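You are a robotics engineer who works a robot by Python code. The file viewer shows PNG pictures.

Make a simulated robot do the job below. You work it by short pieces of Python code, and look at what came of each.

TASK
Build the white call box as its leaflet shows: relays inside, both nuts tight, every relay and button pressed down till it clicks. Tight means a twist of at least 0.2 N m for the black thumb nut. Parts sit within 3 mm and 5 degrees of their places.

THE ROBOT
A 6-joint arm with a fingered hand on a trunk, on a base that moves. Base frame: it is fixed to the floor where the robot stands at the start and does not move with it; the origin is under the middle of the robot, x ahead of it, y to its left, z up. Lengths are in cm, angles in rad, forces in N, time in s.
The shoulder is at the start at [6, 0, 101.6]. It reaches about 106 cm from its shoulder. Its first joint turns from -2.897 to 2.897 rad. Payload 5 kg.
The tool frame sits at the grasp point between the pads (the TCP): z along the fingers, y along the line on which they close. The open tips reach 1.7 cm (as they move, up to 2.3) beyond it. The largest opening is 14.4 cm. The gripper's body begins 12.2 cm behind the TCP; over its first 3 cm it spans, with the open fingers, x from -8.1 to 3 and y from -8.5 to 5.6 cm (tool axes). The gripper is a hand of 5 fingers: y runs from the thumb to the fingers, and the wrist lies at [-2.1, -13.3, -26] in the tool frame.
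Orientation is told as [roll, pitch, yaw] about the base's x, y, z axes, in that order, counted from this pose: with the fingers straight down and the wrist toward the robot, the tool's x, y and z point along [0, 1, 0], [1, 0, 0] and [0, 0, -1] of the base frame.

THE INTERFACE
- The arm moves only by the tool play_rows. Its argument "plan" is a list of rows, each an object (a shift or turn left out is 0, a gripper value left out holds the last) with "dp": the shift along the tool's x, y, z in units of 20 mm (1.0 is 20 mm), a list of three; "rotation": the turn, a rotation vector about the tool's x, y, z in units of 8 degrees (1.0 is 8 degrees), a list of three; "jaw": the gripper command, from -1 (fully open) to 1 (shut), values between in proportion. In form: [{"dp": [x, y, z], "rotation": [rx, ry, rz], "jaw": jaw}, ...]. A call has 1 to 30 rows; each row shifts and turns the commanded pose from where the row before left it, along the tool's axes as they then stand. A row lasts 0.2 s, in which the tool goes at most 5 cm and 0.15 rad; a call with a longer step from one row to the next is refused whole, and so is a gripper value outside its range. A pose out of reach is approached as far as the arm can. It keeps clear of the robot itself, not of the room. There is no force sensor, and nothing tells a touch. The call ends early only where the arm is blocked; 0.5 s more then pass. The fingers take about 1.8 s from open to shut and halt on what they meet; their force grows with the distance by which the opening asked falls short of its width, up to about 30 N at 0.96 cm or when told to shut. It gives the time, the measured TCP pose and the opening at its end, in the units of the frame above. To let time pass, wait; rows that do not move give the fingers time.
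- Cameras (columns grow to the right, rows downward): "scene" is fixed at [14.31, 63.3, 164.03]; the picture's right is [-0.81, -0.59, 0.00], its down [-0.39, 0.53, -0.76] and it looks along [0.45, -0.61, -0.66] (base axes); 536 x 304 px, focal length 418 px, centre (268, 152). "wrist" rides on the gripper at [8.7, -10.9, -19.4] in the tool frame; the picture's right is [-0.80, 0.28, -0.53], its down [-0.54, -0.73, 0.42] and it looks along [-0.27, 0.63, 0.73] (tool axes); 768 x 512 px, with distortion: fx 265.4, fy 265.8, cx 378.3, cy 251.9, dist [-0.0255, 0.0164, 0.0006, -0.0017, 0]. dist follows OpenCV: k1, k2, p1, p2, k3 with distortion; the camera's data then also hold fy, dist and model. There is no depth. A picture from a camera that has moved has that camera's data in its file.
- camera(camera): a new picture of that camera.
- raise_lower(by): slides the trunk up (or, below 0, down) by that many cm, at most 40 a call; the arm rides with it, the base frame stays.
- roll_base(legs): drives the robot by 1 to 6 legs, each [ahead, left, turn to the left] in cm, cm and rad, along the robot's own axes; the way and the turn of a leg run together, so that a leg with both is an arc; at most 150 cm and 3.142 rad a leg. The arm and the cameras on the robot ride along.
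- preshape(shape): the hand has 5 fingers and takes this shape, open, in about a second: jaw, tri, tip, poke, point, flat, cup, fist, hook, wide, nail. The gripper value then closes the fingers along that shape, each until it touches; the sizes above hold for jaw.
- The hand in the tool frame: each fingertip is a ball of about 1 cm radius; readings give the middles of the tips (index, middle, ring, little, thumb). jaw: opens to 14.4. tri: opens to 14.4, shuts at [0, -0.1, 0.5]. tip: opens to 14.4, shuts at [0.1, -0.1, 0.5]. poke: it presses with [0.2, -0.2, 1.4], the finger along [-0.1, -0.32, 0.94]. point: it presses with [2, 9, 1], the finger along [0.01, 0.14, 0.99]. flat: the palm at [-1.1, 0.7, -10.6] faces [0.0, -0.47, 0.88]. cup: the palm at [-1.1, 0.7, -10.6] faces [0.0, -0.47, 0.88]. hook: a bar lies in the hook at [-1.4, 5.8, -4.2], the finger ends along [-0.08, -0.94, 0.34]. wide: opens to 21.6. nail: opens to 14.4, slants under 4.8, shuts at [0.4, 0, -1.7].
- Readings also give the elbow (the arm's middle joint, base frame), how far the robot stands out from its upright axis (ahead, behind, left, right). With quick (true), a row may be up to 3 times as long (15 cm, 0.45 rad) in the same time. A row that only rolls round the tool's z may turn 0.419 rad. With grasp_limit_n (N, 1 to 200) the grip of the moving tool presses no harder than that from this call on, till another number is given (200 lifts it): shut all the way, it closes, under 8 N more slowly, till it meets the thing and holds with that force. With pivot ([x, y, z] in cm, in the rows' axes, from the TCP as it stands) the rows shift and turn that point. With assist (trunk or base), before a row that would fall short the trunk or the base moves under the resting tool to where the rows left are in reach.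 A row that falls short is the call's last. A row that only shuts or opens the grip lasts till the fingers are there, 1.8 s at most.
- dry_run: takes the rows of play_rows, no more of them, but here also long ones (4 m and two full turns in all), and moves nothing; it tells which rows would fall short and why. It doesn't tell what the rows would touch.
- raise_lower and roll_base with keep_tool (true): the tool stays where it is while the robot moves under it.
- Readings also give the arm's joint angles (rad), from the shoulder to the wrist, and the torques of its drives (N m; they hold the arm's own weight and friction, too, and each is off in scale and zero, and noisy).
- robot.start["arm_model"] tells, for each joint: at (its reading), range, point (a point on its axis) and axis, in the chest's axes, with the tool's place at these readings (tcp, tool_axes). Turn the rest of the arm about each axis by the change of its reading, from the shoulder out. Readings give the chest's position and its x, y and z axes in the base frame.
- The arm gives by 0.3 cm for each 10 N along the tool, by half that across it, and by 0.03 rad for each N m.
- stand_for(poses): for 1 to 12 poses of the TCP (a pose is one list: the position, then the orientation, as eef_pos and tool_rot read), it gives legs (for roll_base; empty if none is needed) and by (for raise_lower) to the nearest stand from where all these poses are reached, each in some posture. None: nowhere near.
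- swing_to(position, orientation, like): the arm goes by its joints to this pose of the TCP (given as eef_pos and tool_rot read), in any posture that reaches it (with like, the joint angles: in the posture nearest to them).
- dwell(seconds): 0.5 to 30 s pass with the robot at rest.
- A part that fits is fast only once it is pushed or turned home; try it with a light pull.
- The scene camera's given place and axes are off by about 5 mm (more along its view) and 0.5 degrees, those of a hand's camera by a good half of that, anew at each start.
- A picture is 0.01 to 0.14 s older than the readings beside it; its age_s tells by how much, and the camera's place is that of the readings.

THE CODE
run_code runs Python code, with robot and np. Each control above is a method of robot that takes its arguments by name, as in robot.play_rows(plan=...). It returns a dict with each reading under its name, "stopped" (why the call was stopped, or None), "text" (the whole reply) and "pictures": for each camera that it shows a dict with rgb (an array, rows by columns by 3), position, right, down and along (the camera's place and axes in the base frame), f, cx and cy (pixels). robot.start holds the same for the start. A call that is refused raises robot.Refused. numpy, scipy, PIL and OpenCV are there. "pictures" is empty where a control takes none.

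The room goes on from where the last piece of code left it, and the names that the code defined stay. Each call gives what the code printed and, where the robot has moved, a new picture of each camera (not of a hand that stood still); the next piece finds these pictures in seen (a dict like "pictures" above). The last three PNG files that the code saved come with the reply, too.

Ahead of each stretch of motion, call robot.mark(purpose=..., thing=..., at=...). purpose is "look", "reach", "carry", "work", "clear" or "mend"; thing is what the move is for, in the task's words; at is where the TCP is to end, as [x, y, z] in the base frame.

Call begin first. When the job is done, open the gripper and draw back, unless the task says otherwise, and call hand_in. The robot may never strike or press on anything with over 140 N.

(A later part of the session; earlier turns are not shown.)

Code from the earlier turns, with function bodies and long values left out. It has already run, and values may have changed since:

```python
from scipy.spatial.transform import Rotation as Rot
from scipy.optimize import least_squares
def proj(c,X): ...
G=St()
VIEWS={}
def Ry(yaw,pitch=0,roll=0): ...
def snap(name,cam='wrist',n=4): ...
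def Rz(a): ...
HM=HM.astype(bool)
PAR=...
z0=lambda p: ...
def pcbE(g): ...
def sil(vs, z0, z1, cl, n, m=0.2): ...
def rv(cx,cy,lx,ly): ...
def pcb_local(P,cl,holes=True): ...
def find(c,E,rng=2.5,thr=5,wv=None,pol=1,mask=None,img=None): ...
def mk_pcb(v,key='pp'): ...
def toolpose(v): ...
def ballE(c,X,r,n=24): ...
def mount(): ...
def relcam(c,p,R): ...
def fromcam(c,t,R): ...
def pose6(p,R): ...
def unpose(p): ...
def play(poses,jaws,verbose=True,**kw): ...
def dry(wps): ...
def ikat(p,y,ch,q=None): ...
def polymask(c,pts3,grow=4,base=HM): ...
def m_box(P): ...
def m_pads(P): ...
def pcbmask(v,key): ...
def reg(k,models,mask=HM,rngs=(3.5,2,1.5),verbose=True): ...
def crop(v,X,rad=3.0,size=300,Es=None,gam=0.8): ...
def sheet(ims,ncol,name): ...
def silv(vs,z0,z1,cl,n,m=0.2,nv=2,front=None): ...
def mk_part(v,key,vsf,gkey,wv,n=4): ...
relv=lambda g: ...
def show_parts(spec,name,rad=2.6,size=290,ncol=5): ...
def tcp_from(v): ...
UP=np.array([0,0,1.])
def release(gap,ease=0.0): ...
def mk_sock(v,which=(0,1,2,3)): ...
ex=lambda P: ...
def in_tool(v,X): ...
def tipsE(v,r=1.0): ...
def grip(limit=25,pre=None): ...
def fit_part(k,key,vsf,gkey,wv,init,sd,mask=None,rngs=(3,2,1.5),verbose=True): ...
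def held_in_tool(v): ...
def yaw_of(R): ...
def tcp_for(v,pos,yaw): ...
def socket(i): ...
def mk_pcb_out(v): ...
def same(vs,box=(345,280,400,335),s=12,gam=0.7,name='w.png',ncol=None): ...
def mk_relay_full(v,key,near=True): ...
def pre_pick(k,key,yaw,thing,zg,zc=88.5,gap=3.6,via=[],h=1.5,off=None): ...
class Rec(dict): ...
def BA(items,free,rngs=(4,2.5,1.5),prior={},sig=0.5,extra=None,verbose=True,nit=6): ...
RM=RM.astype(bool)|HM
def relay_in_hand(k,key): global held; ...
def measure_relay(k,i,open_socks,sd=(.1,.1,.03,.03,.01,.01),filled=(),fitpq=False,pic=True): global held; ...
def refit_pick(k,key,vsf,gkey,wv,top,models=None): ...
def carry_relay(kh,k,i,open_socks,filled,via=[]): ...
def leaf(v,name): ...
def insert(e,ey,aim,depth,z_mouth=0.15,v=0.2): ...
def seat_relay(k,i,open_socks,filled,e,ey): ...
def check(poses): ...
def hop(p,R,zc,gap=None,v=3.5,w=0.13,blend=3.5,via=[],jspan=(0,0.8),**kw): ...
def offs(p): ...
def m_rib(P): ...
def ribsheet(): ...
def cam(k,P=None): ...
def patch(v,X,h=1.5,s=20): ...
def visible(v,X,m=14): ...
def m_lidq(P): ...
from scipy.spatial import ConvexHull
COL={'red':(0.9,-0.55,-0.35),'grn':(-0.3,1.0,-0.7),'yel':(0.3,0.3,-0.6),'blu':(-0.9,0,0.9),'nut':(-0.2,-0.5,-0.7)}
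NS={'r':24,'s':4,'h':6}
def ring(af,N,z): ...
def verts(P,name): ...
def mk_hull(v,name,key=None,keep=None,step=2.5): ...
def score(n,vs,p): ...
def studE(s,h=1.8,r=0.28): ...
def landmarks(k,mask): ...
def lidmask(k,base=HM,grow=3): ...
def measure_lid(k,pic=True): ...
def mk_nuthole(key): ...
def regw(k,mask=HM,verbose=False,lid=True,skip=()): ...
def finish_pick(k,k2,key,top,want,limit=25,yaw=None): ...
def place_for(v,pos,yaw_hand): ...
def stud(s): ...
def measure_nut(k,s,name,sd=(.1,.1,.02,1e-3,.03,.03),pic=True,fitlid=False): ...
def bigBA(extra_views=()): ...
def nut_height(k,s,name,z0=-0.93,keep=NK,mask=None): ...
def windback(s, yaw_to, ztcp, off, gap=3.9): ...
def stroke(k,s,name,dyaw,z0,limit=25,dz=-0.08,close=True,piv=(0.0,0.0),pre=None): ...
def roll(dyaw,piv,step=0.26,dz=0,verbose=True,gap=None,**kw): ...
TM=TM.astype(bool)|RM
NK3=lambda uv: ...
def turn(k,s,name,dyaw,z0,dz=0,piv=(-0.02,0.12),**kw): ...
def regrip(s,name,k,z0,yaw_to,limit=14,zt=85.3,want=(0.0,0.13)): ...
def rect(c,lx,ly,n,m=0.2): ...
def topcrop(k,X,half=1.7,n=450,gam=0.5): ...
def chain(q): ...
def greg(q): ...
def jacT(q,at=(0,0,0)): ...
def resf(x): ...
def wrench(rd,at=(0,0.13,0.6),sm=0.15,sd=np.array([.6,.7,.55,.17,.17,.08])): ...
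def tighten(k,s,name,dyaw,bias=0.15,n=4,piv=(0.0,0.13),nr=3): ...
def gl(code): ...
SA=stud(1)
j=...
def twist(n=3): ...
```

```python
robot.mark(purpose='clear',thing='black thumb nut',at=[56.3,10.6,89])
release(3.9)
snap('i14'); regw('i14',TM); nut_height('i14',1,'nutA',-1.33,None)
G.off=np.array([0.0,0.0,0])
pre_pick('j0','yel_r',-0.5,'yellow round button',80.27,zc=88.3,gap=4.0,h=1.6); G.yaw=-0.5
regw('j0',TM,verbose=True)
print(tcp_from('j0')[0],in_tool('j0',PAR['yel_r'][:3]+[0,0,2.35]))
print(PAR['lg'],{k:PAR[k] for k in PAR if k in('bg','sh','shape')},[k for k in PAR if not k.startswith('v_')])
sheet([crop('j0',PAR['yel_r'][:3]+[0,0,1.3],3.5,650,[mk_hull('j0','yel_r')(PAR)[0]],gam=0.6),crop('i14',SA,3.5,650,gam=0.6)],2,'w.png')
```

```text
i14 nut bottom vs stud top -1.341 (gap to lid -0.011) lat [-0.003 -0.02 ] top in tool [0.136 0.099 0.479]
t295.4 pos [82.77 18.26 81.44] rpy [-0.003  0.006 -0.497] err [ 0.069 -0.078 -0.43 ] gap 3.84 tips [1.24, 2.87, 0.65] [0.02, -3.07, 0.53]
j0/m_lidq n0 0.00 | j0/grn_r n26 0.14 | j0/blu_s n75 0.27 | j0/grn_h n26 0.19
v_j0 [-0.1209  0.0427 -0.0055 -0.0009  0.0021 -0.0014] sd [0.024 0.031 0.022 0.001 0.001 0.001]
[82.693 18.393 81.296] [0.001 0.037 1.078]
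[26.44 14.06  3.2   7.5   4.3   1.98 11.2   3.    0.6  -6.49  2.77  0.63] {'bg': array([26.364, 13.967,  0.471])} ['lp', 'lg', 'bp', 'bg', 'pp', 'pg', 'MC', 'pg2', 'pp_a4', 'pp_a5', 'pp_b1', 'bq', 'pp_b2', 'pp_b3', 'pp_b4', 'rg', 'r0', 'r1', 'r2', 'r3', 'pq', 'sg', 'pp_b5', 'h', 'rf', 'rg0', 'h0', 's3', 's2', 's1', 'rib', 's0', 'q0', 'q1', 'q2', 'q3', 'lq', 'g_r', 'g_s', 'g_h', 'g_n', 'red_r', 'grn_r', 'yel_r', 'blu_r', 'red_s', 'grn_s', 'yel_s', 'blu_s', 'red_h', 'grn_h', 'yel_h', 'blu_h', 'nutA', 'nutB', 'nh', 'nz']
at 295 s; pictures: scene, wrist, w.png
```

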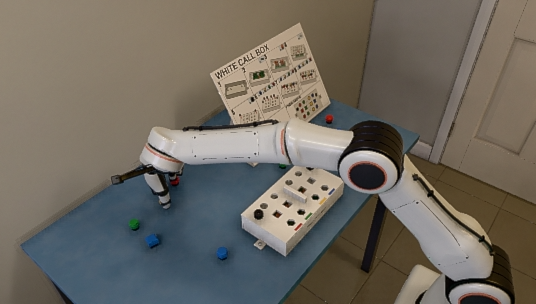

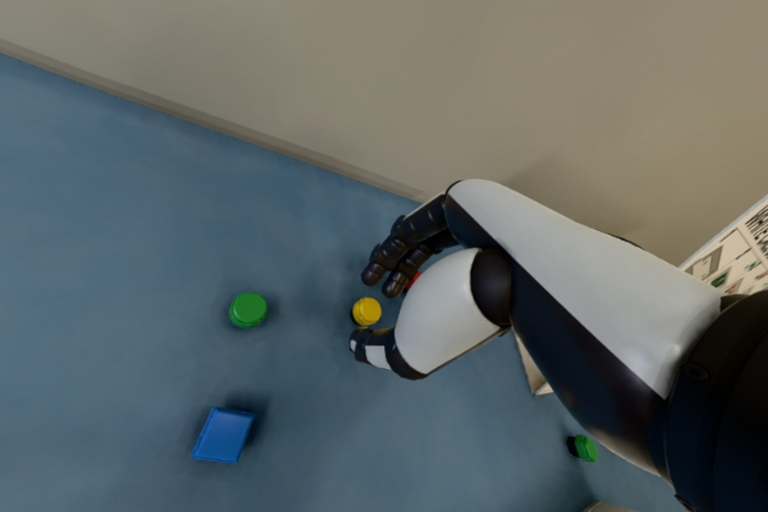

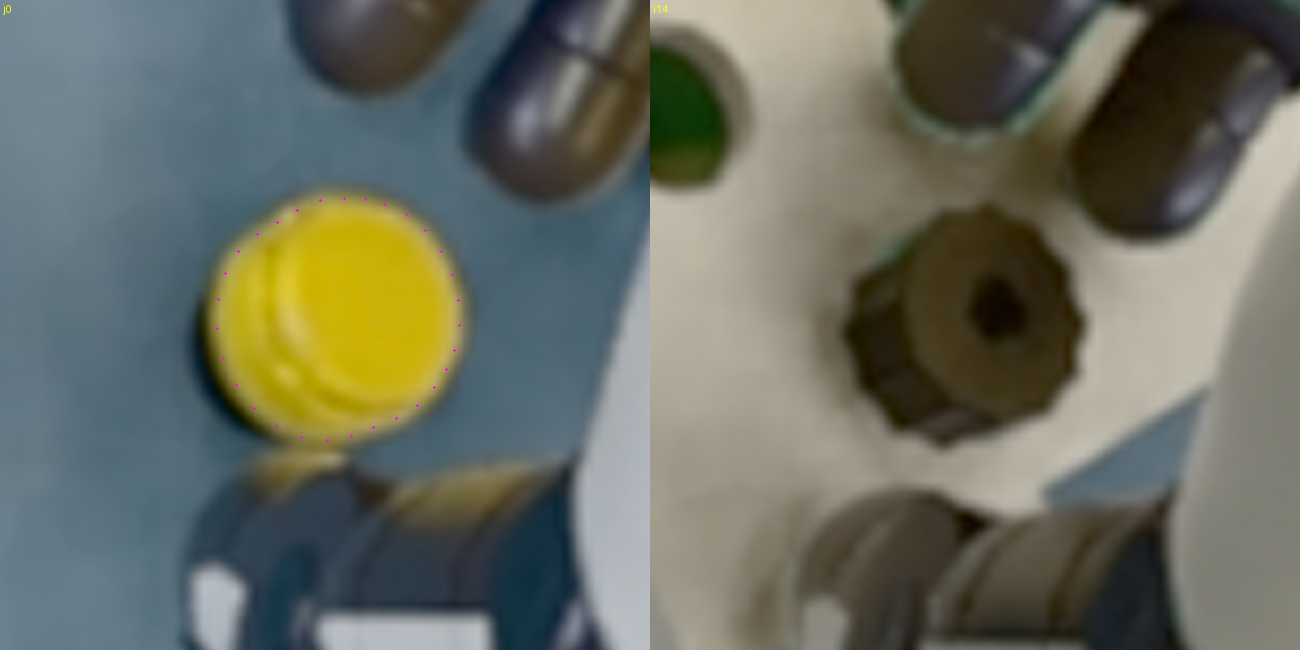

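```python
print(PAR['g_r'],PAR['g_s'],PAR['g_h'],COL)
def refit_btn(k,key,mask=None):
    n0=PAR[key].copy(); sy=1e-3 if key[4]=='r' else 0.1
    BA([(k,mk_hull(k,key),mask)],[key],(3,2,1.3),prior={key:(n0,np.array([.3,.3,.005,sy]))},sig=0.3,verbose=False)
    print(key,'refit by',PAR[key]-n0,'in tool',in_tool(k,PAR[key][:3]+[0,0,2.35]))
refit_btn('j0','yel_r')
finish_pick('j0','j1','yel_r',2.35,(-0.02,0.1,0.05),limit=18)
print(G.r['fingertips'],wrench(G.r)[0],in_tool('j1',PAR['yel_r'][:3]+[0,0,2.35]))
sheet([crop('j1',PAR['yel_r'][:3]+[0,0,1.3],3.5,650,[mk_hull('j1','yel_r')(PAR)[0]],gam=0.6),crop('j1',PAR['yel_r'][:3]+[0,0,1.3],3.5,650,gam=1)],2,'w.png')
```

```text
[2.441 1.091 1.999 2.178 2.355] [2.464 1.036 1.952 2.174 2.316] [2.471 1.08  1.997 2.009 2.413] {'red': (0.9, -0.55, -0.35), 'grn': (-0.3, 1.0, -0.7), 'yel': (0.3, 0.3, -0.6), 'blu': (-0.9, 0, 0.9), 'nut': (-0.2, -0.5, -0.7)}
yel_r refit by [-0.011  0.032  0.    -0.   ] in tool [0.024 0.012 1.078]
t298.4 pos [82.62 18.49 80.49] rpy [-0.003  0.006 -0.497] err [-0.02   0.074 -0.352] gap 1.59 tips [1.1, 1.59, 0.68] [0.03, -1.88, 0.38]
tcp [82.61  18.466 80.436] torq [-0.6, -34.1, 0.23, -17.91, -1.67, -1.5, 0.1] [-0.12, -34.24, 0.01, -18.0, -1.63, -1.51, 0.0]
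[[1.1, 1.59, 0.68], [-1.35, 1.83, 0.52], [-3.63, -0.82, -9.12], [-5.16, -0.78, -10.05], [0.03, -1.88, 0.38]] [ 0.814  0.09  -0.096 -0.023 -0.036  0.099] [-0.005  0.116  0.218]
at 298 s; pictures: scene, wrist, w.png
```

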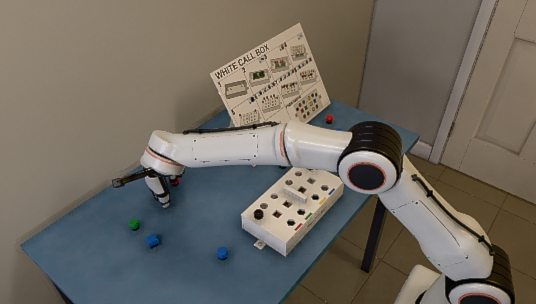

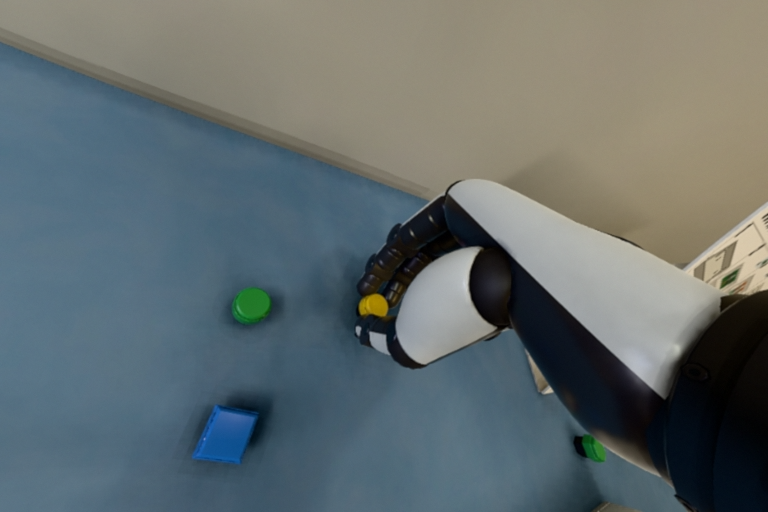

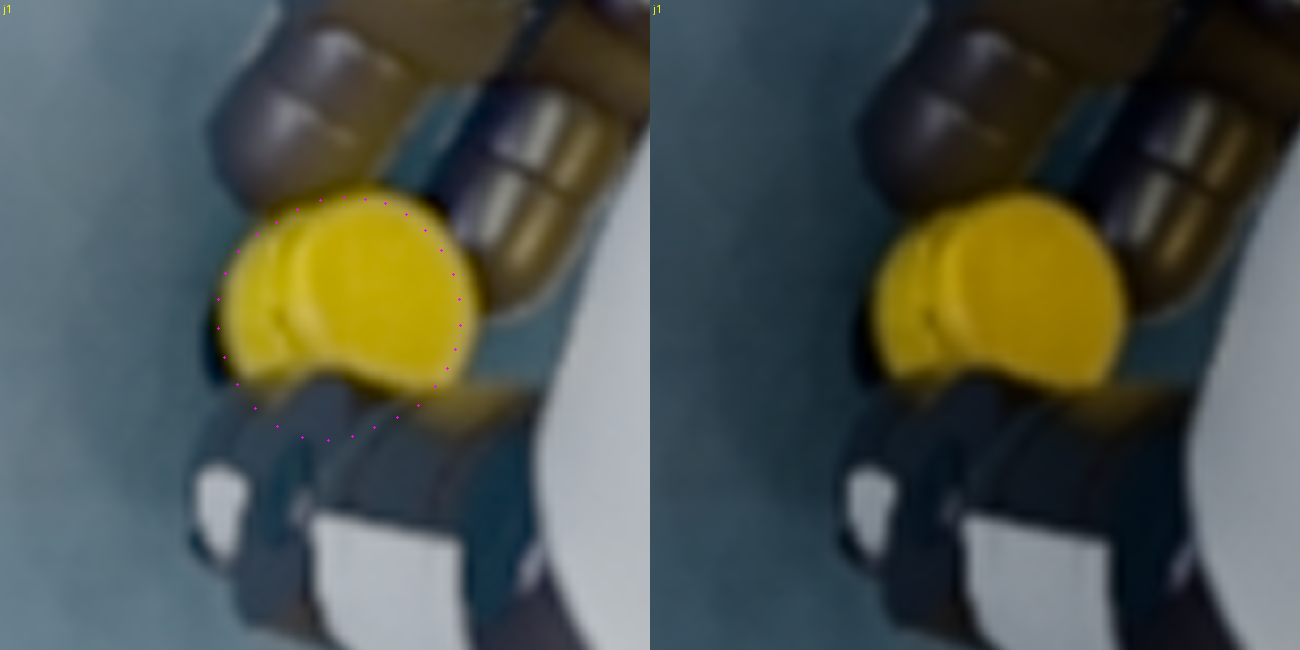

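```python
COLY={'red':7.5,'grn':3.2,'yel':-3.2,'blu':-7.5}; ROWX={'r':4.3,'s':0.0,'h':-4.3}
def hole(key):
    p,R=unpose(PAR['lq']); return p+R@np.array([ROWX[key[4]],COLY[key[:3]],0])
ZC=1.6
def bpose(x):
    R=Rot.from_rotvec([x[4],x[5],0]).as_matrix()@Rz(x[3]); return x[:3]-R@np.array([0,0,ZC]),R
def bvec(p,R):
    y=yaw_of(R); t=Rot.from_matrix(R@Rz(-y)).as_rotvec(); return np.r_[p+R@np.array([0,0,ZC]),y,t[:2]]
THUMB=lambda uv:uv[:,1]<312.5
def btn_fit(k,key,p0,R0,sd=(.2,.2,.01,.05,.02,.02),keep=THUMB,dil=(0.4,0.3),verbose=True,rngs=(3,2,1.3)):
    c=cam(k); x0=bvec(p0,R0); x=np.r_[x0,dil[0]]; sd=np.array(sd,float)
    if key[4]=='r': sd[3]=1e-3
    V0=verts(PAR,key)
    for rng in rngs:
        p,R=bpose(x); V=V0@R.T+p; uv=proj(c,V); h=ConvexHull(uv).vertices[::-1]; Lc=[];Tc=[]
        for i,j in zip(h,np.roll(h,-1)):
            Ln=np.linalg.norm(uv[i]-uv[j])
            if key[4]=='r': ss=(np.arange(max(1,int(Ln/2)))+.5)/max(1,int(Ln/2))
            elif Ln<3: continue
            else:
                n=max(1,int((Ln-3)/1.5)+1); ss=np.array([0.5]) if n==1 else np.linspace(1.8/Ln,1-1.8/Ln,n)
            for s in ss: Lc.append(V0[i]*(1-s)+V0[j]*s); Tc.append((V0[j]-V0[i])/np.linalg.norm(V0[j]-V0[i]))
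        Lc,Tc=np.array(Lc),np.array(Tc); E=np.hstack([Lc@R.T+p,Tc@R.T]); u0=proj(c,E[:,:3])
        ok,u,n=find(c,E,rng,wv=COL[key[:3]],pol=-1)
        if keep is not None: ok&=keep(u0)
        sg=np.sign(((u0-uv.mean(0))*n).sum(1)); n=n*sg[:,None]
        def f(x):
            p,R=bpose(x); r=((proj(c,Lc[ok]@R.T+p)-u[ok])*n[ok]).sum(1)+x[6]
            return np.r_[r/0.25,(x[:6]-x0)/sd,(x[6]-dil[0])/dil[1]]
        so=least_squares(f,x,loss='soft_l1'); x=so.x
    r=f(x)[:ok.sum()]*0.25
    if verbose: print('  fit',k,'n',ok.sum(),'med %.2f'%np.median(abs(r)),'moved',np.round(x[:6]-x0,3),'dil %.2f'%x[6])
    G.fit=(E[ok],u[ok],x[6]); return bpose(x)
pb,Rb=unpose(PAR['yel_r'])
btn_fit('j0','yel_r',pb,Rb,keep=None,sd=(.2,.2,.001,.05,.001,.001)); d0=G.fit[2]
pb,Rb=btn_fit('j1','yel_r',pb,Rb,dil=(d0,0.15)); held=relcam(cam('j1'),pb,Rb)
print('top in tool',in_tool('j1',pb+Rb@[0,0,2.35]))
G.off=np.array([0.05,-0.05,-0.15]); H=hole('yel_r'); yaw=-0.05
pt,R=place_for('j1',H+[0,0,0.22+0.45],yaw); print(H,pt)
robot.mark(purpose='carry',thing='yellow round button',at=(pt-UP*1).tolist())
hop(pt,R,89.3); G.yaw=yaw
def btn_meas(k,key,sd=(.2,.2,.01,.05,.02,.02),dil=None,pic=True,keep=THUMB):
    if k not in VIEWS: snap(k)
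    regw(k,RM if G.r['shape']=='tip' else TM|RM)
    p,R=btn_fit(k,key,*fromcam(cam(k),*held),sd=sd,dil=dil or (G.dil,0.15),keep=keep); G.bp=(p,R)
    H=hole(key); e=p+R@[0,0,-0.22]-H; per={'r':1e-9,'s':np.pi/2,'h':np.pi/3}[key[4]]; ey=(yaw_of(R)-PAR['lq'][3]+per/2)%per-per/2
    print('  bottom-hole',e,'yaw err %.3f'%ey,'tilt',R[:2,2],'top in tool',in_tool(k,p+R@[0,0,2.35]),'tcp',tcp_from(k)[0],'true-cmd',tcp_from(k)[0]-G.p)
    print('  tips',np.array(G.r['fingertips'])[[0,1,4]].tolist(),'F',np.round(wrench(G.r)[0][:3],1))
    if pic:
        N=NS[key[4]]; st=ring(1.9,N,-0.22)@R.T+p
        sheet([crop(k,p+[0,0,1.0],3.5,650,[G.fit[0],st,m_lidq(PAR)[0]],gam=0.7),crop(k,p+[0,0,1.0],3.5,650,gam=0.7)],2,'w.png')
    return e,ey
G.dil=d0
e,ey=btn_meas('j2','yel_r')
```

```text
fit j0 n 30 med 0.13 moved [ 0.001  0.003 -0.    -0.    -0.    -0.   ] dil 0.07
  fit j1 n 19 med 0.14 moved [ 0.023 -0.142  0.001  0.    -0.001 -0.004] dil 0.22
top in tool [-0.12   0.202  0.218]
[57.028 -3.829 83.048] [56.773 -3.661 86.436]
t302.4 pos [56.73 -3.89 86.41] rpy [-0.002  0.005 -0.05 ] err [-0.043 -0.229 -0.026] gap 1.55 tips [1.1, 1.59, 0.68] [-0.1, -1.94, 0.44]
  fit j2 n 19 med 0.28 moved [ 0.027 -0.029  0.    -0.     0.002 -0.016] dil 0.14
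  bottom-hole [-0.165 -0.13   0.55 ] yaw err 0.000 tilt [-0.017 -0.008] top in tool [-0.15   0.219  0.219] tcp [56.609 -3.821 86.387] true-cmd [-0.164 -0.159 -0.049]
  tips [[1.1, 1.59, 0.68], [-1.28, 1.93, 0.51], [-0.1, -1.94, 0.44]] F [ 0.6  0.2 -0.3]
at 302 s; pictures: scene, wrist, w.png
```

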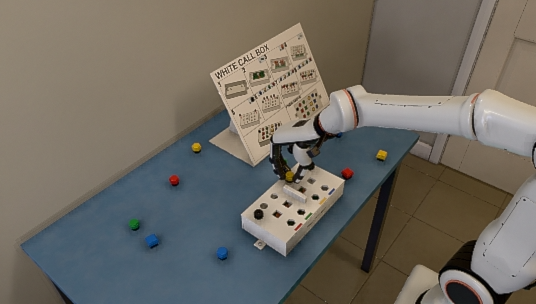

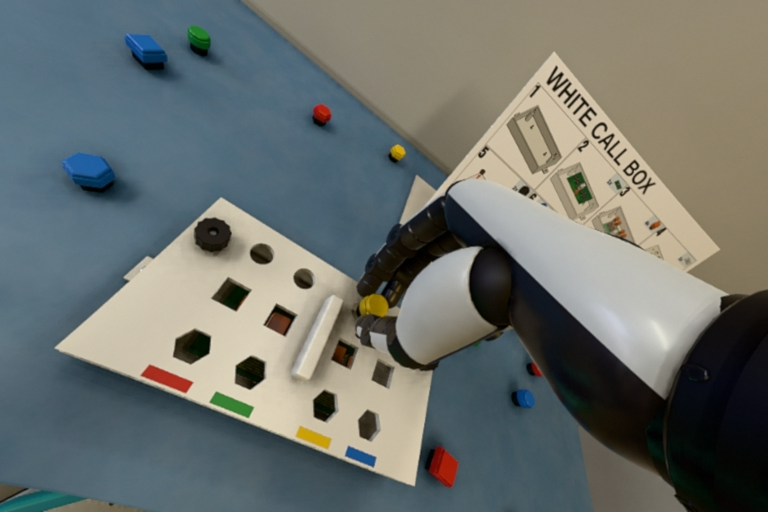

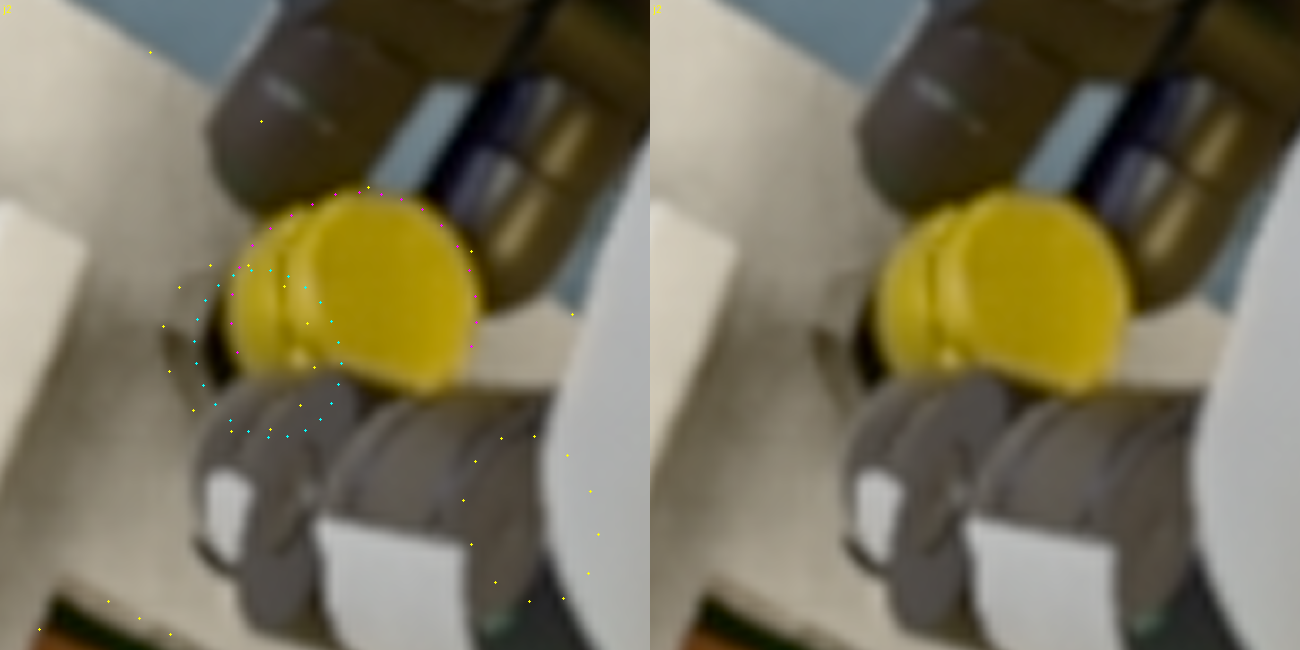

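```python
ims=[]
for k,key in [('j0','yel_r'),('j0','grn_r'),('i11_4','yel_h'),('i13','grn_h'),('i13','grn_s'),('nb_t2','blu_h'),('nb_t2','yel_r'),('nb_t5','blu_s')]:
    p,R=unpose(PAR[key]); N=NS[key[4]]
    ims.append(crop(k,p+[0,0,1.0],2.3,400,[ring(1.9,N,-0.22)@R.T+p,verts(PAR,key)@R.T+p],gam=0.5))
sheet(ims,4,'w.png')
```

```text
at 302 s; pictures: w.png
```

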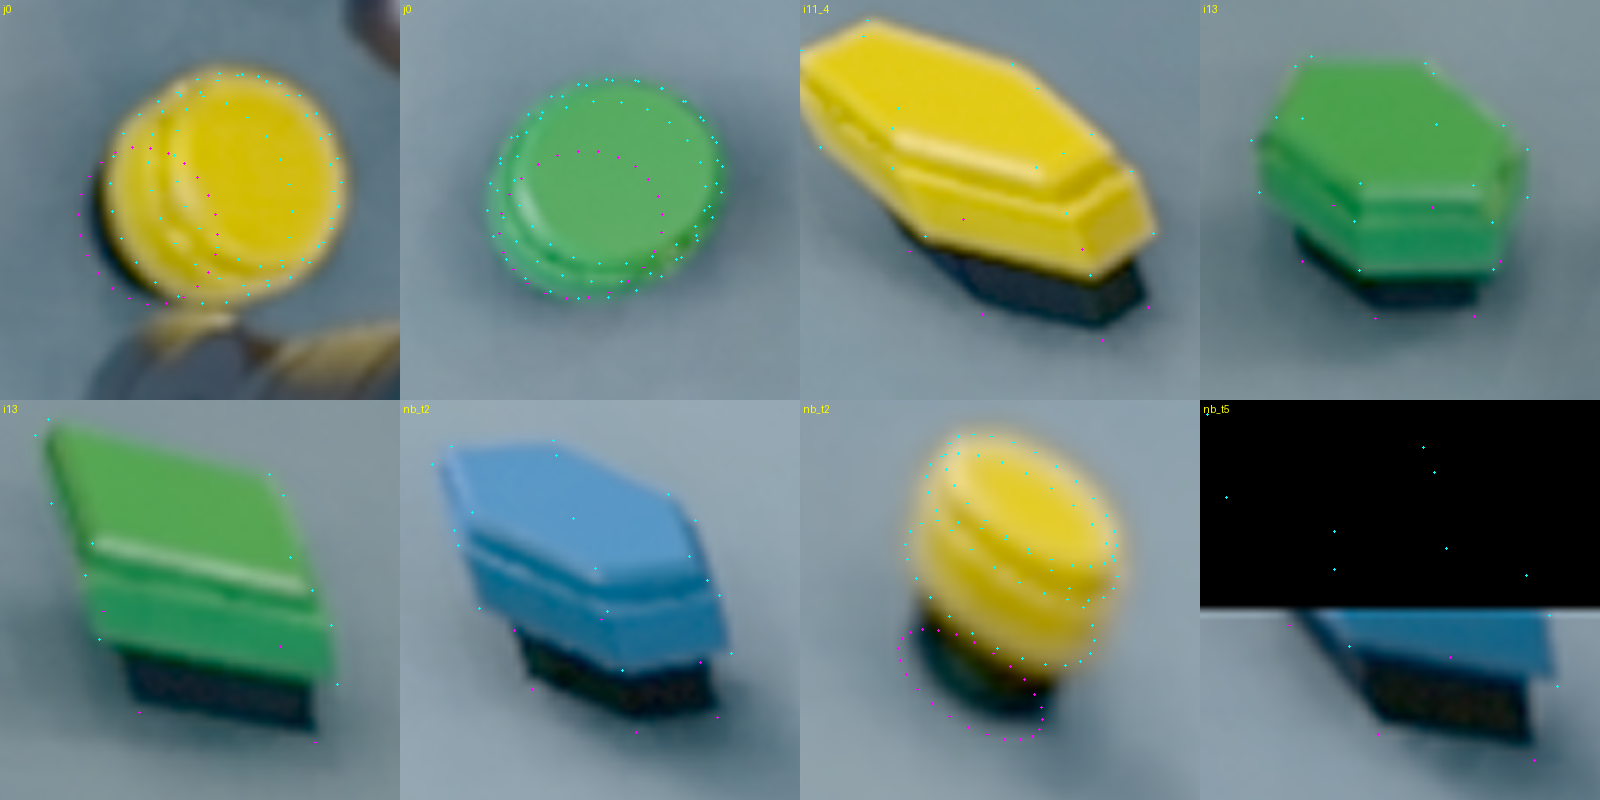

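```python
def put_in(e,ey,depth=-0.5,v=0.22):
    lat=-e*[1,1,0]; R=Rz(-ey)@G.R
    C=G.bp[0]-tcp_from(G.lastk)[0]; lat=lat+(C-Rz(-ey)@C)*[1,1,0]
    p1=G.p+lat+UP*min(0,0.35-e[2]); p2=G.p+lat+UP*(depth-e[2])
    n=int(np.ceil((p1[2]-p2[2])/v)); ps=[(p1,R)]+[(p1+(p2-p1)*(j+1)/n,R) for j in range(n)]
    play(ps,[None]*len(ps))
G.lastk='j2'; put_in(e,0.0,-0.5)
e,ey=btn_meas('j3','yel_r')
```

```text
t303.7 pos [56.95 -3.72 85.43] rpy [ 0.     0.005 -0.05 ] err [ 0.012 -0.189  0.044] gap 1.54 tips [1.1, 1.59, 0.68] [-0.1, -1.94, 0.44]
  fit j3 n 19 med 0.20 moved [ 0.039 -0.034  0.    -0.    -0.002 -0.012] dil 0.13
  bottom-hole [ 0.141  0.035 -0.407] yaw err -0.000 tilt [-0.013 -0.004] top in tool [-0.15   0.234  0.218] tcp [56.911 -3.643 85.43 ] true-cmd [-0.027 -0.112  0.044]
  tips [[1.1, 1.59, 0.68], [-1.28, 1.93, 0.51], [-0.1, -1.94, 0.44]] F [ 0.5  1.4 -0.4]
at 304 s; pictures: scene, wrist, w.png
```

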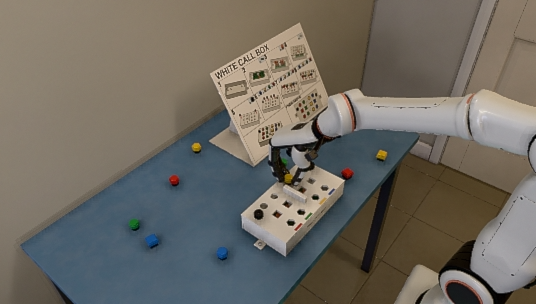

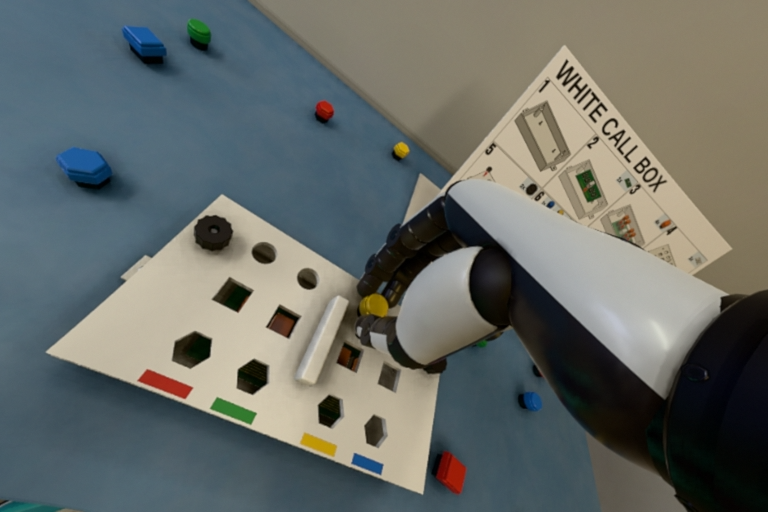

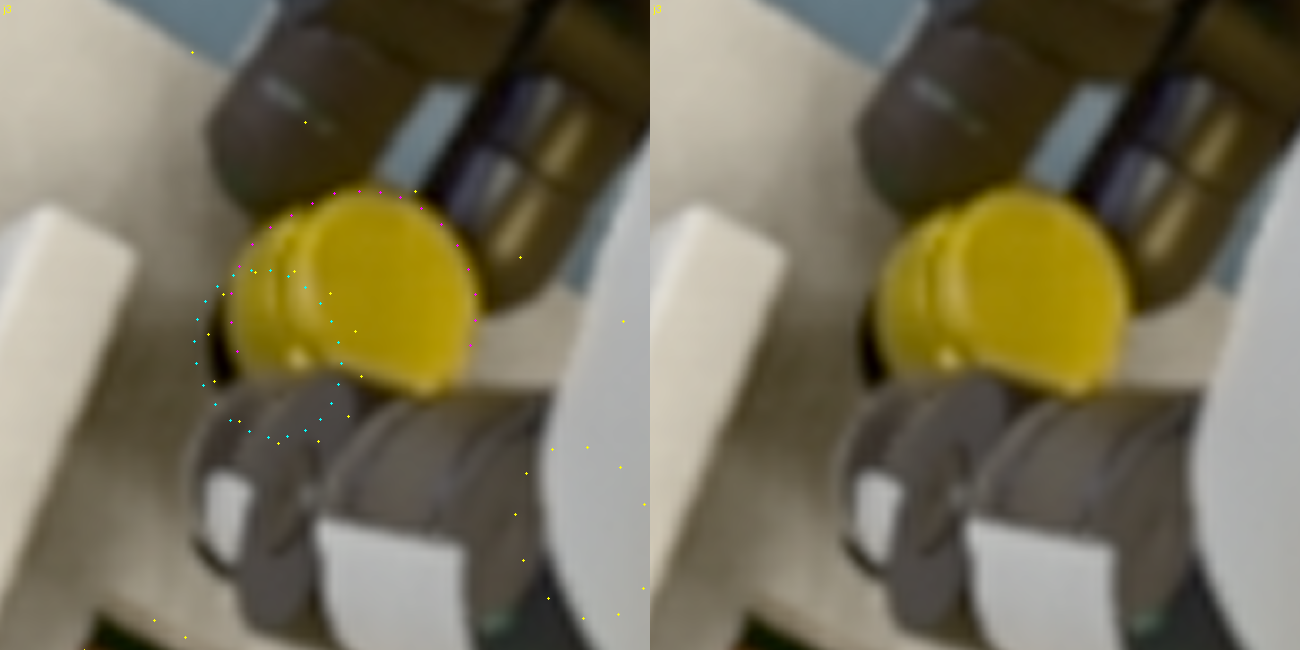

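```python
p1=G.p+np.array([-0.08,-0.02,-0.2])
play([(p1,G.R)],[None]); print(np.round(wrench(G.r)[0],2))
robot.mark(purpose='clear',thing='yellow round button',at=(G.p+UP*4).tolist())
release(3.6)
def seat_meas(k,key,z0=0.3,keep=None,pic=True,mask=None):
    if k not in VIEWS: snap(k); regw(k,mask if mask is not None else (HM if G.r['shape']=='tip' else TM))
    H=hole(key); p0=H+[0,0,-1.06+z0]; R0=Rz(PAR['lq'][3])
    p,R=btn_fit(k,key,p0,R0,sd=(.03,.03,.5,.02,.01,.01),keep=keep,dil=(G.dil,0.2),rngs=(4,2.5,1.3),verbose=False)
    g=p[2]+1.06-H[2]; print('  ',key,'collar above lid %.3f'%g,'lat',np.round((p+R@[0,0,1.06]-H)[:2],3),'tilt',np.round(R[:2,2],3),'n',len(G.fit[0]),'dil %.2f'%G.fit[2])
    if pic: sheet([crop(k,p+[0,0,1.0],3.5,650,[G.fit[0],m_lidq(PAR)[0]],gam=0.7),crop(k,p+[0,0,1.0],3.5,650,gam=0.7)],2,'w.png')
    return g
g=seat_meas('j4','yel_r',0.4); print(tcp_from('j4')[0],np.round(wrench(G.r)[0],2))
```

```text
t304.2 pos [56.81 -3.71 85.17] rpy [-0.002  0.004 -0.05 ] err [-0.048 -0.159 -0.016] gap 1.63 tips [1.32, 1.5, 0.5] [-0.1, -1.94, 0.44]
[ 1.01 -0.3  -0.49 -0.03  0.    0.05]
   yel_r collar above lid 0.068 lat [0.01  0.007] tilt [0.003 0.001] n 29 dil -0.21
[56.82  -3.59  85.161] [ 0.17  0.57 -0.13  0.   -0.01 -0.02]
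at 306 s; pictures: scene, wrist, w.png
```

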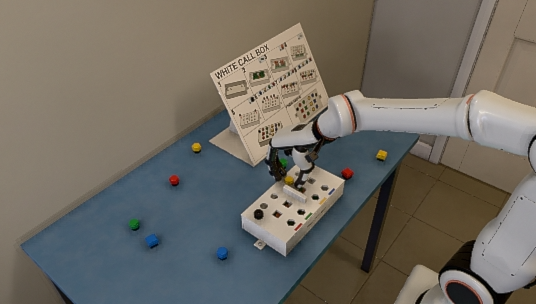

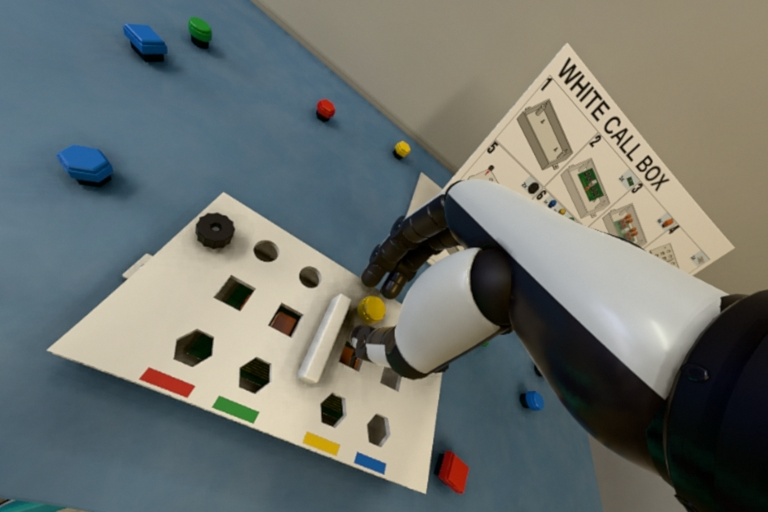

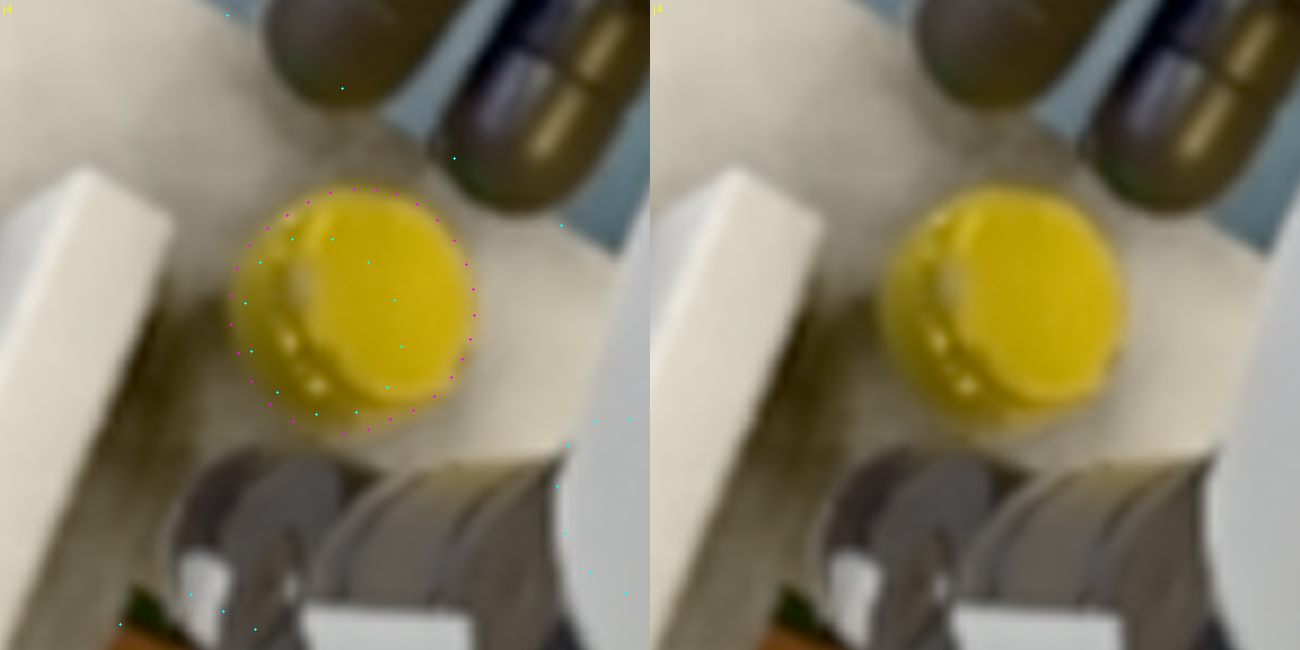

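```python
NAME=lambda key:{'red':'red','grn':'green','yel':'yellow','blu':'blue'}[key[:3]]+' '+{'r':'round','s':'square','h':'hexagonal'}[key[4]]+' button'
def fetch(key,yaw_pick,yaw_place,via=[],via2=[],zc=88.6,zc2=89.3,limit=18,gap=4.0,want=(-0.02,0.1,0.05),off=(0,-0.1,-0.2),offp=(-0.03,-0.11,0.0),carry=True):
    k=key+'_'; mask=TM if G.r['shape']=='tri' else HM
    G.off=np.array(off,float)
    pre_pick(k+'0',key,yaw_pick,NAME(key),80.27,zc=zc,gap=gap,h=1.5,via=via); G.yaw=yaw_pick
    regw(k+'0',mask); refit_btn(k+'0',key)
    pb,Rb=unpose(PAR[key]); btn_fit(k+'0',key,pb,Rb,keep=None,sd=(.2,.2,.001,.05,.001,.001),verbose=False); G.dil=G.fit[2]
    t=in_tool(k+'0',PAR[key][:3]+[0,0,2.35])
    if np.abs(t[:2]).max()>0.9 or not 0.6<t[2]<2.3: raise RuntimeError('odd pick %s'%t)
    yw=None
    if key[4]!='r':
        per={'s':np.pi/2,'h':np.pi/3}[key[4]]; yw=yaw_pick+(PAR[key][3]-yaw_pick+per/2)%per-per/2
    finish_pick(k+'0',k+'1',key,2.35,want,limit=limit,yaw=yw)
    pb,Rb=btn_fit(k+'1',key,pb,Rb,dil=(G.dil,0.15))
    global held; held=relcam(cam(k+'1'),pb,Rb); t=in_tool(k+'1',pb+Rb@[0,0,2.35]); print('top in tool',t,'gap',G.r['finger_gap'])
    if G.r['finger_gap']<1.2 or np.abs(t[:2]).max()>0.5: raise RuntimeError('odd hold')
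    if carry: return bring(key,yaw_place,via2,zc2,offp)
def bring(key,yaw_place,via2=[],zc2=89.3,offp=(-0.03,-0.11,0.0)):
    k=key+'_'; G.off=np.array(offp,float); H=hole(key)+[0,0,0.22+0.45]
    if key[4]=='r': pt,R=place_for(k+'1',H,yaw_place)
    else:
        per={'s':np.pi/2,'h':np.pi/3}[key[4]]; t,Ro=held_in_tool(k+'1'); y0=yaw_of(Ry(0)@Ro)
        yh=yaw_place+(PAR['lq'][3]-y0-yaw_place+per/2)%per-per/2; pt,R=place_for(k+'1',H,yh); yaw_place=yh
    robot.mark(purpose='carry',thing=NAME(key),at=(pt-UP*1).tolist())
    hop(pt,R,zc2,via=via2); G.yaw=yaw_place; G.lastk=k+'2'
    return btn_meas(k+'2',key)
e,ey=fetch('grn_r',0.0,-0.05)
```

```text
t310.2 pos [82.8  28.34 82.04] rpy [-0.004  0.005  0.004] err [ 0.055 -0.301  0.07 ] gap 3.96 tips [1.23, 3.06, 0.6] [0.02, -3.06, 0.39]
grn_r refit by [ 0.059  0.026  0.    -0.   ] in tool [ 0.006 -0.021  1.891]
t312.3 pos [82.71 28.56 80.01] rpy [-0.004  0.005  0.004] err [ 0.095 -0.105 -0.12 ] gap 1.77 tips [1.18, 1.78, 0.66] [-0.01, -2.36, 0.41]
tcp [82.655 28.609 80.155] torq [0.14, -34.95, 0.2, -18.01, -0.74, -1.98, -0.03] [-0.31, -35.12, -0.16, -18.19, -0.8, -2.08, -0.03]
  fit grn_r_1 n 18 med 0.11 moved [-0.207  0.008  0.     0.    -0.001 -0.006] dil 0.23
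top in tool [ 0.007 -0.061 -0.063] gap 1.77
t316.5 pos [57.33  2.61 86.  ] rpy [-0.005  0.005 -0.049] err [-0.064 -0.052 -0.006] gap 1.61 tips [1.19, 1.74, 0.5] [0.11, -1.99, 0.39]
  fit grn_r_2 n 20 med 0.13 moved [ 0.299 -0.035  0.     0.     0.004 -0.006] dil 0.07
  bottom-hole [0.253 0.106 0.345] yaw err 0.000 tilt [-0.014 -0.002] top in tool [-0.016  0.235 -0.064] tcp [57.311  2.693 85.9  ] true-cmd [-0.083  0.031 -0.105]
  tips [[1.19, 1.74, 0.5], [-1.26, 1.63, 0.57], [0.11, -1.99, 0.39]] F [0.7 1.5 1.1]
at 317 s; pictures: scene, wrist, w.png
```

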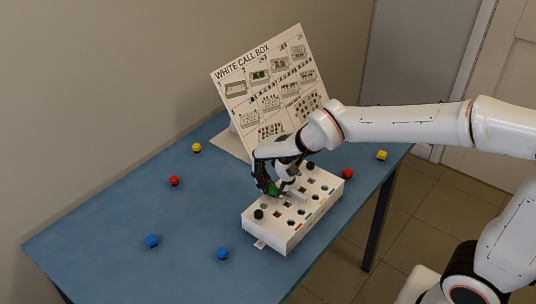

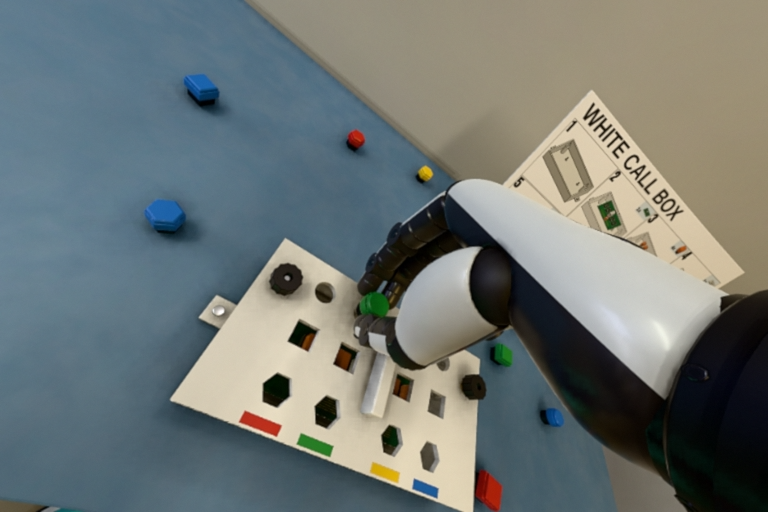

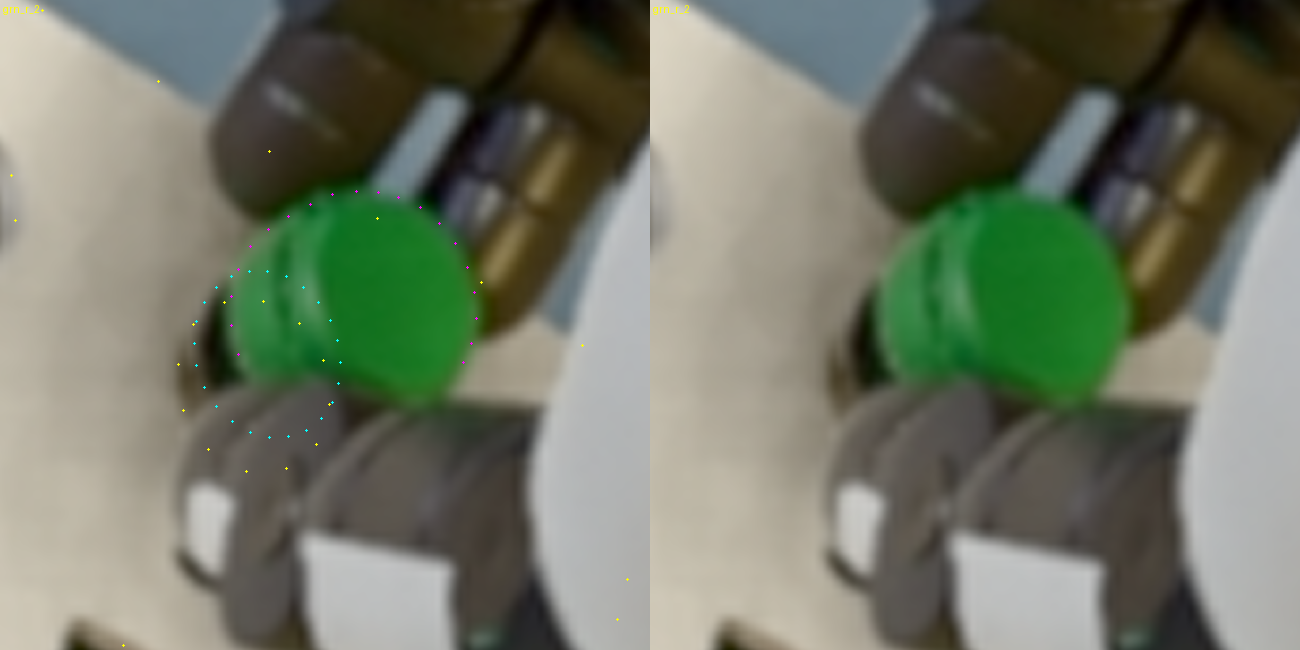

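```python
def drop_in(key,e,ey,bias=(0.07,0.0),zt=85.2,gap=3.6,tol=0.16,ease=0.0):
    k=key+'_'; tz=tcp_from(G.lastk)[0][2]
    put_in(e+np.r_[bias,0],ey,e[2]-(tz-zt))
    n=3
    while k+str(n) in VIEWS: n+=1
    G.lastk=k+str(n); e,ey=btn_meas(G.lastk,key); F=wrench(G.r)[0]
    if F[2]>4 or np.linalg.norm(e[:2])>tol or e[2]>-0.25: print('HOLD'); return e,ey,False
    letgo(key,gap,ease); return e,ey,True
def letgo(key,gap=3.6,ease=0.0):
    robot.mark(purpose='clear',thing=NAME(key),at=(G.p+UP*4).tolist())
    release(gap,ease); return seat_meas(key+'_rel',key,0.2)
e,ey,ok=drop_in('grn_r',e,ey,bias=(0.06,-0.03),zt=85.15)
```

```text
t317.7 pos [57.19  2.4  85.34] rpy [-0.004  0.005 -0.05 ] err [ 0.109 -0.186  0.085] gap 1.56 tips [1.19, 1.74, 0.5] [0.07, -1.99, 0.42]
  fit grn_r_3 n 20 med 0.10 moved [ 0.251 -0.018  0.     0.    -0.001  0.001] dil 0.11
  bottom-hole [ 0.051 -0.132 -0.251] yaw err 0.000 tilt [-0.007  0.003] top in tool [ 0.002  0.192 -0.064] tcp [57.171  2.446 85.304] true-cmd [ 0.09  -0.14   0.049]
  tips [[1.19, 1.74, 0.5], [-1.13, 1.68, 0.61], [0.07, -1.99, 0.42]] F [0.6 1.  1.5]
   grn_r collar above lid 0.053 lat [ 0.001 -0.004] tilt [0.003 0.001] n 28 dil -0.40
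at 319 s; pictures: scene, wrist, w.png
```

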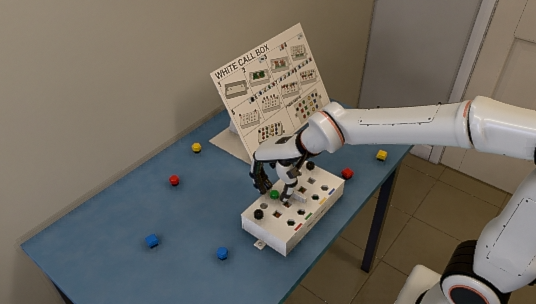

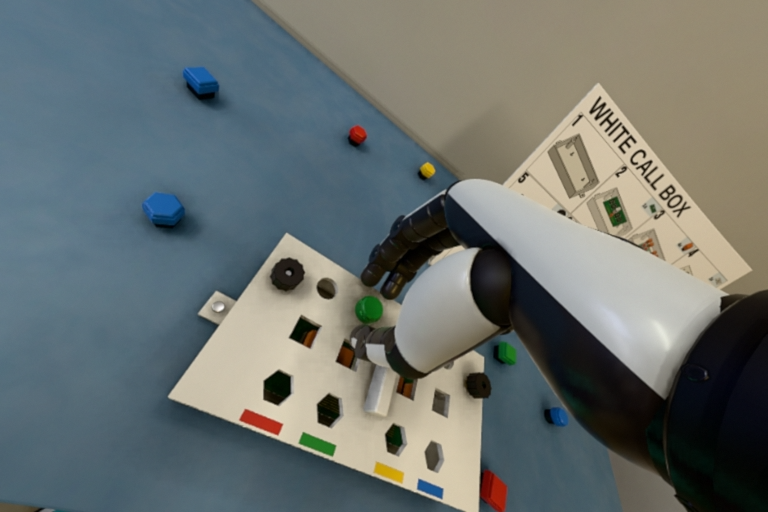

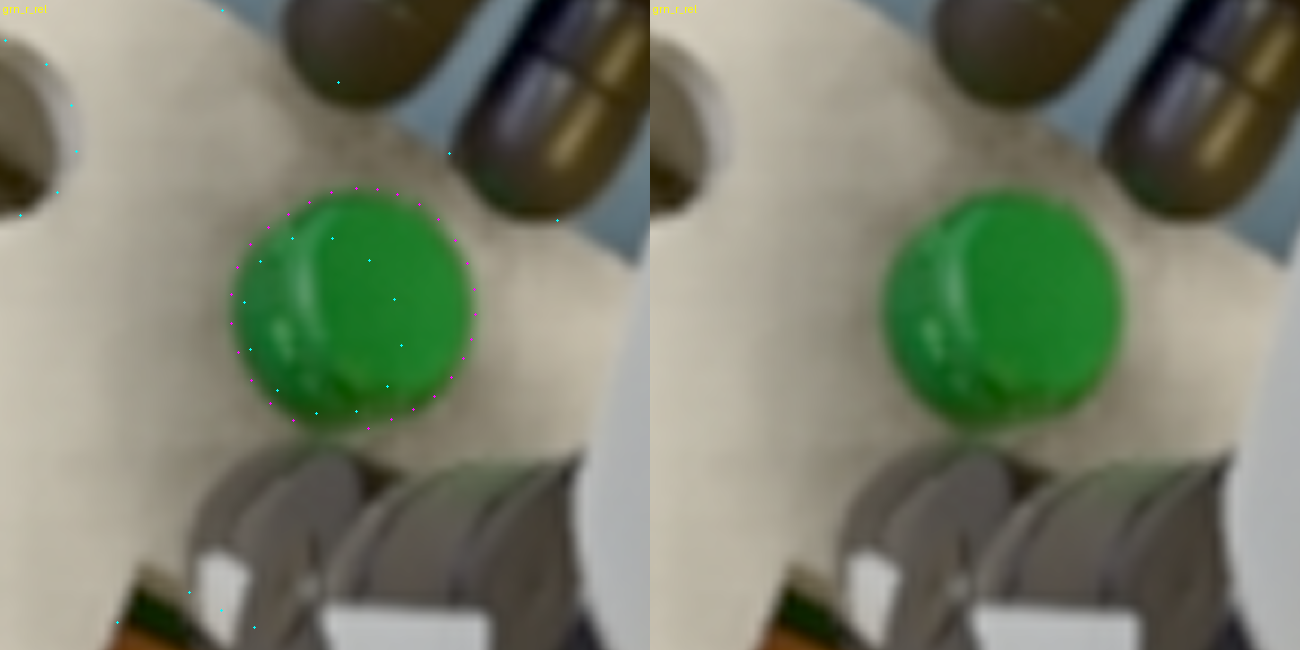

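```python
OFFS=[]
def drop_in(key,e,ey,offF=(0.05,-0.12,0.05),zt=85.2,gap=3.6,tol=0.2,ease=0.0,wb=0.8):
    k=key+'_'; tp=tcp_from(G.lastk)[0]; b=(np.array(offF)-(tp-G.p))*wb
    put_in(e+b*[1,1,0],ey,e[2]-(tp[2]+b[2]-zt))
    n=3
    while k+str(n) in VIEWS: n+=1
    G.lastk=k+str(n); e,ey=btn_meas(G.lastk,key); F=wrench(G.r)[0]; OFFS.append((key,G.yaw,tcp_from(G.lastk)[0]-G.p))
    if F[2]>4 or np.linalg.norm(e[:2])>tol or e[2]>-0.25: print('HOLD'); return e,ey,False
    letgo(key,gap,ease); return e,ey,True
e,ey=fetch('blu_r',-0.25,-0.05,want=(-0.02,0.1,0.17),off=(0.1,-0.3,0),offp=(0.03,-0.11,0))
```

```text
t322.7 pos [ 58.7  -35.17  81.93] rpy [ 0.001  0.006 -0.246] err [ 0.179 -0.29   0.16 ] gap 3.88 tips [1.24, 3.02, 0.54] [-0.05, -3.11, 0.41]
blu_r refit by [ 0.043  0.051  0.    -0.   ] in tool [-0.138  0.087  1.482]
t325.5 pos [ 58.59 -35.22  80.48] rpy [-0.001  0.006 -0.246] err [ 0.114 -0.232  0.022] gap 1.48 tips [1.23, 1.45, 0.42] [0.0, -2.04, 0.39]
tcp [ 58.626 -35.074  80.463] torq [-0.16, -26.62, -0.14, -17.49, 0.99, -1.11, 0.01] [-0.04, -24.83, -0.1, -17.01, 1.06, -1.19, 0.05]
  fit blu_r_1 n 17 med 0.21 moved [-0.033 -0.041  0.     0.     0.01  -0.011] dil 0.22
top in tool [-0.062  0.023  0.245] gap 1.48
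t328.6 pos [56.83 -8.11 86.25] rpy [-0.007  0.003 -0.044] err [ 0.082 -0.132 -0.063] gap 1.56 tips [1.22, 1.39, 0.49] [0.0, -2.04, 0.39]
  fit blu_r_2 n 17 med 0.18 moved [ 0.014 -0.028 -0.     0.     0.01  -0.016] dil 0.16
  bottom-hole [0.081 0.092 0.363] yaw err 0.000 tilt [-0.025 -0.018] top in tool [-0.099  0.026  0.246] tcp [56.822 -7.98  86.226] true-cmd [ 0.074 -0.002 -0.087]
  tips [[1.22, 1.39, 0.49], [-1.19, 1.77, 0.66], [0.0, -2.04, 0.39]] F [ 0.5 -0.5 -0.4]
at 329 s; pictures: scene, wrist, w.png
```

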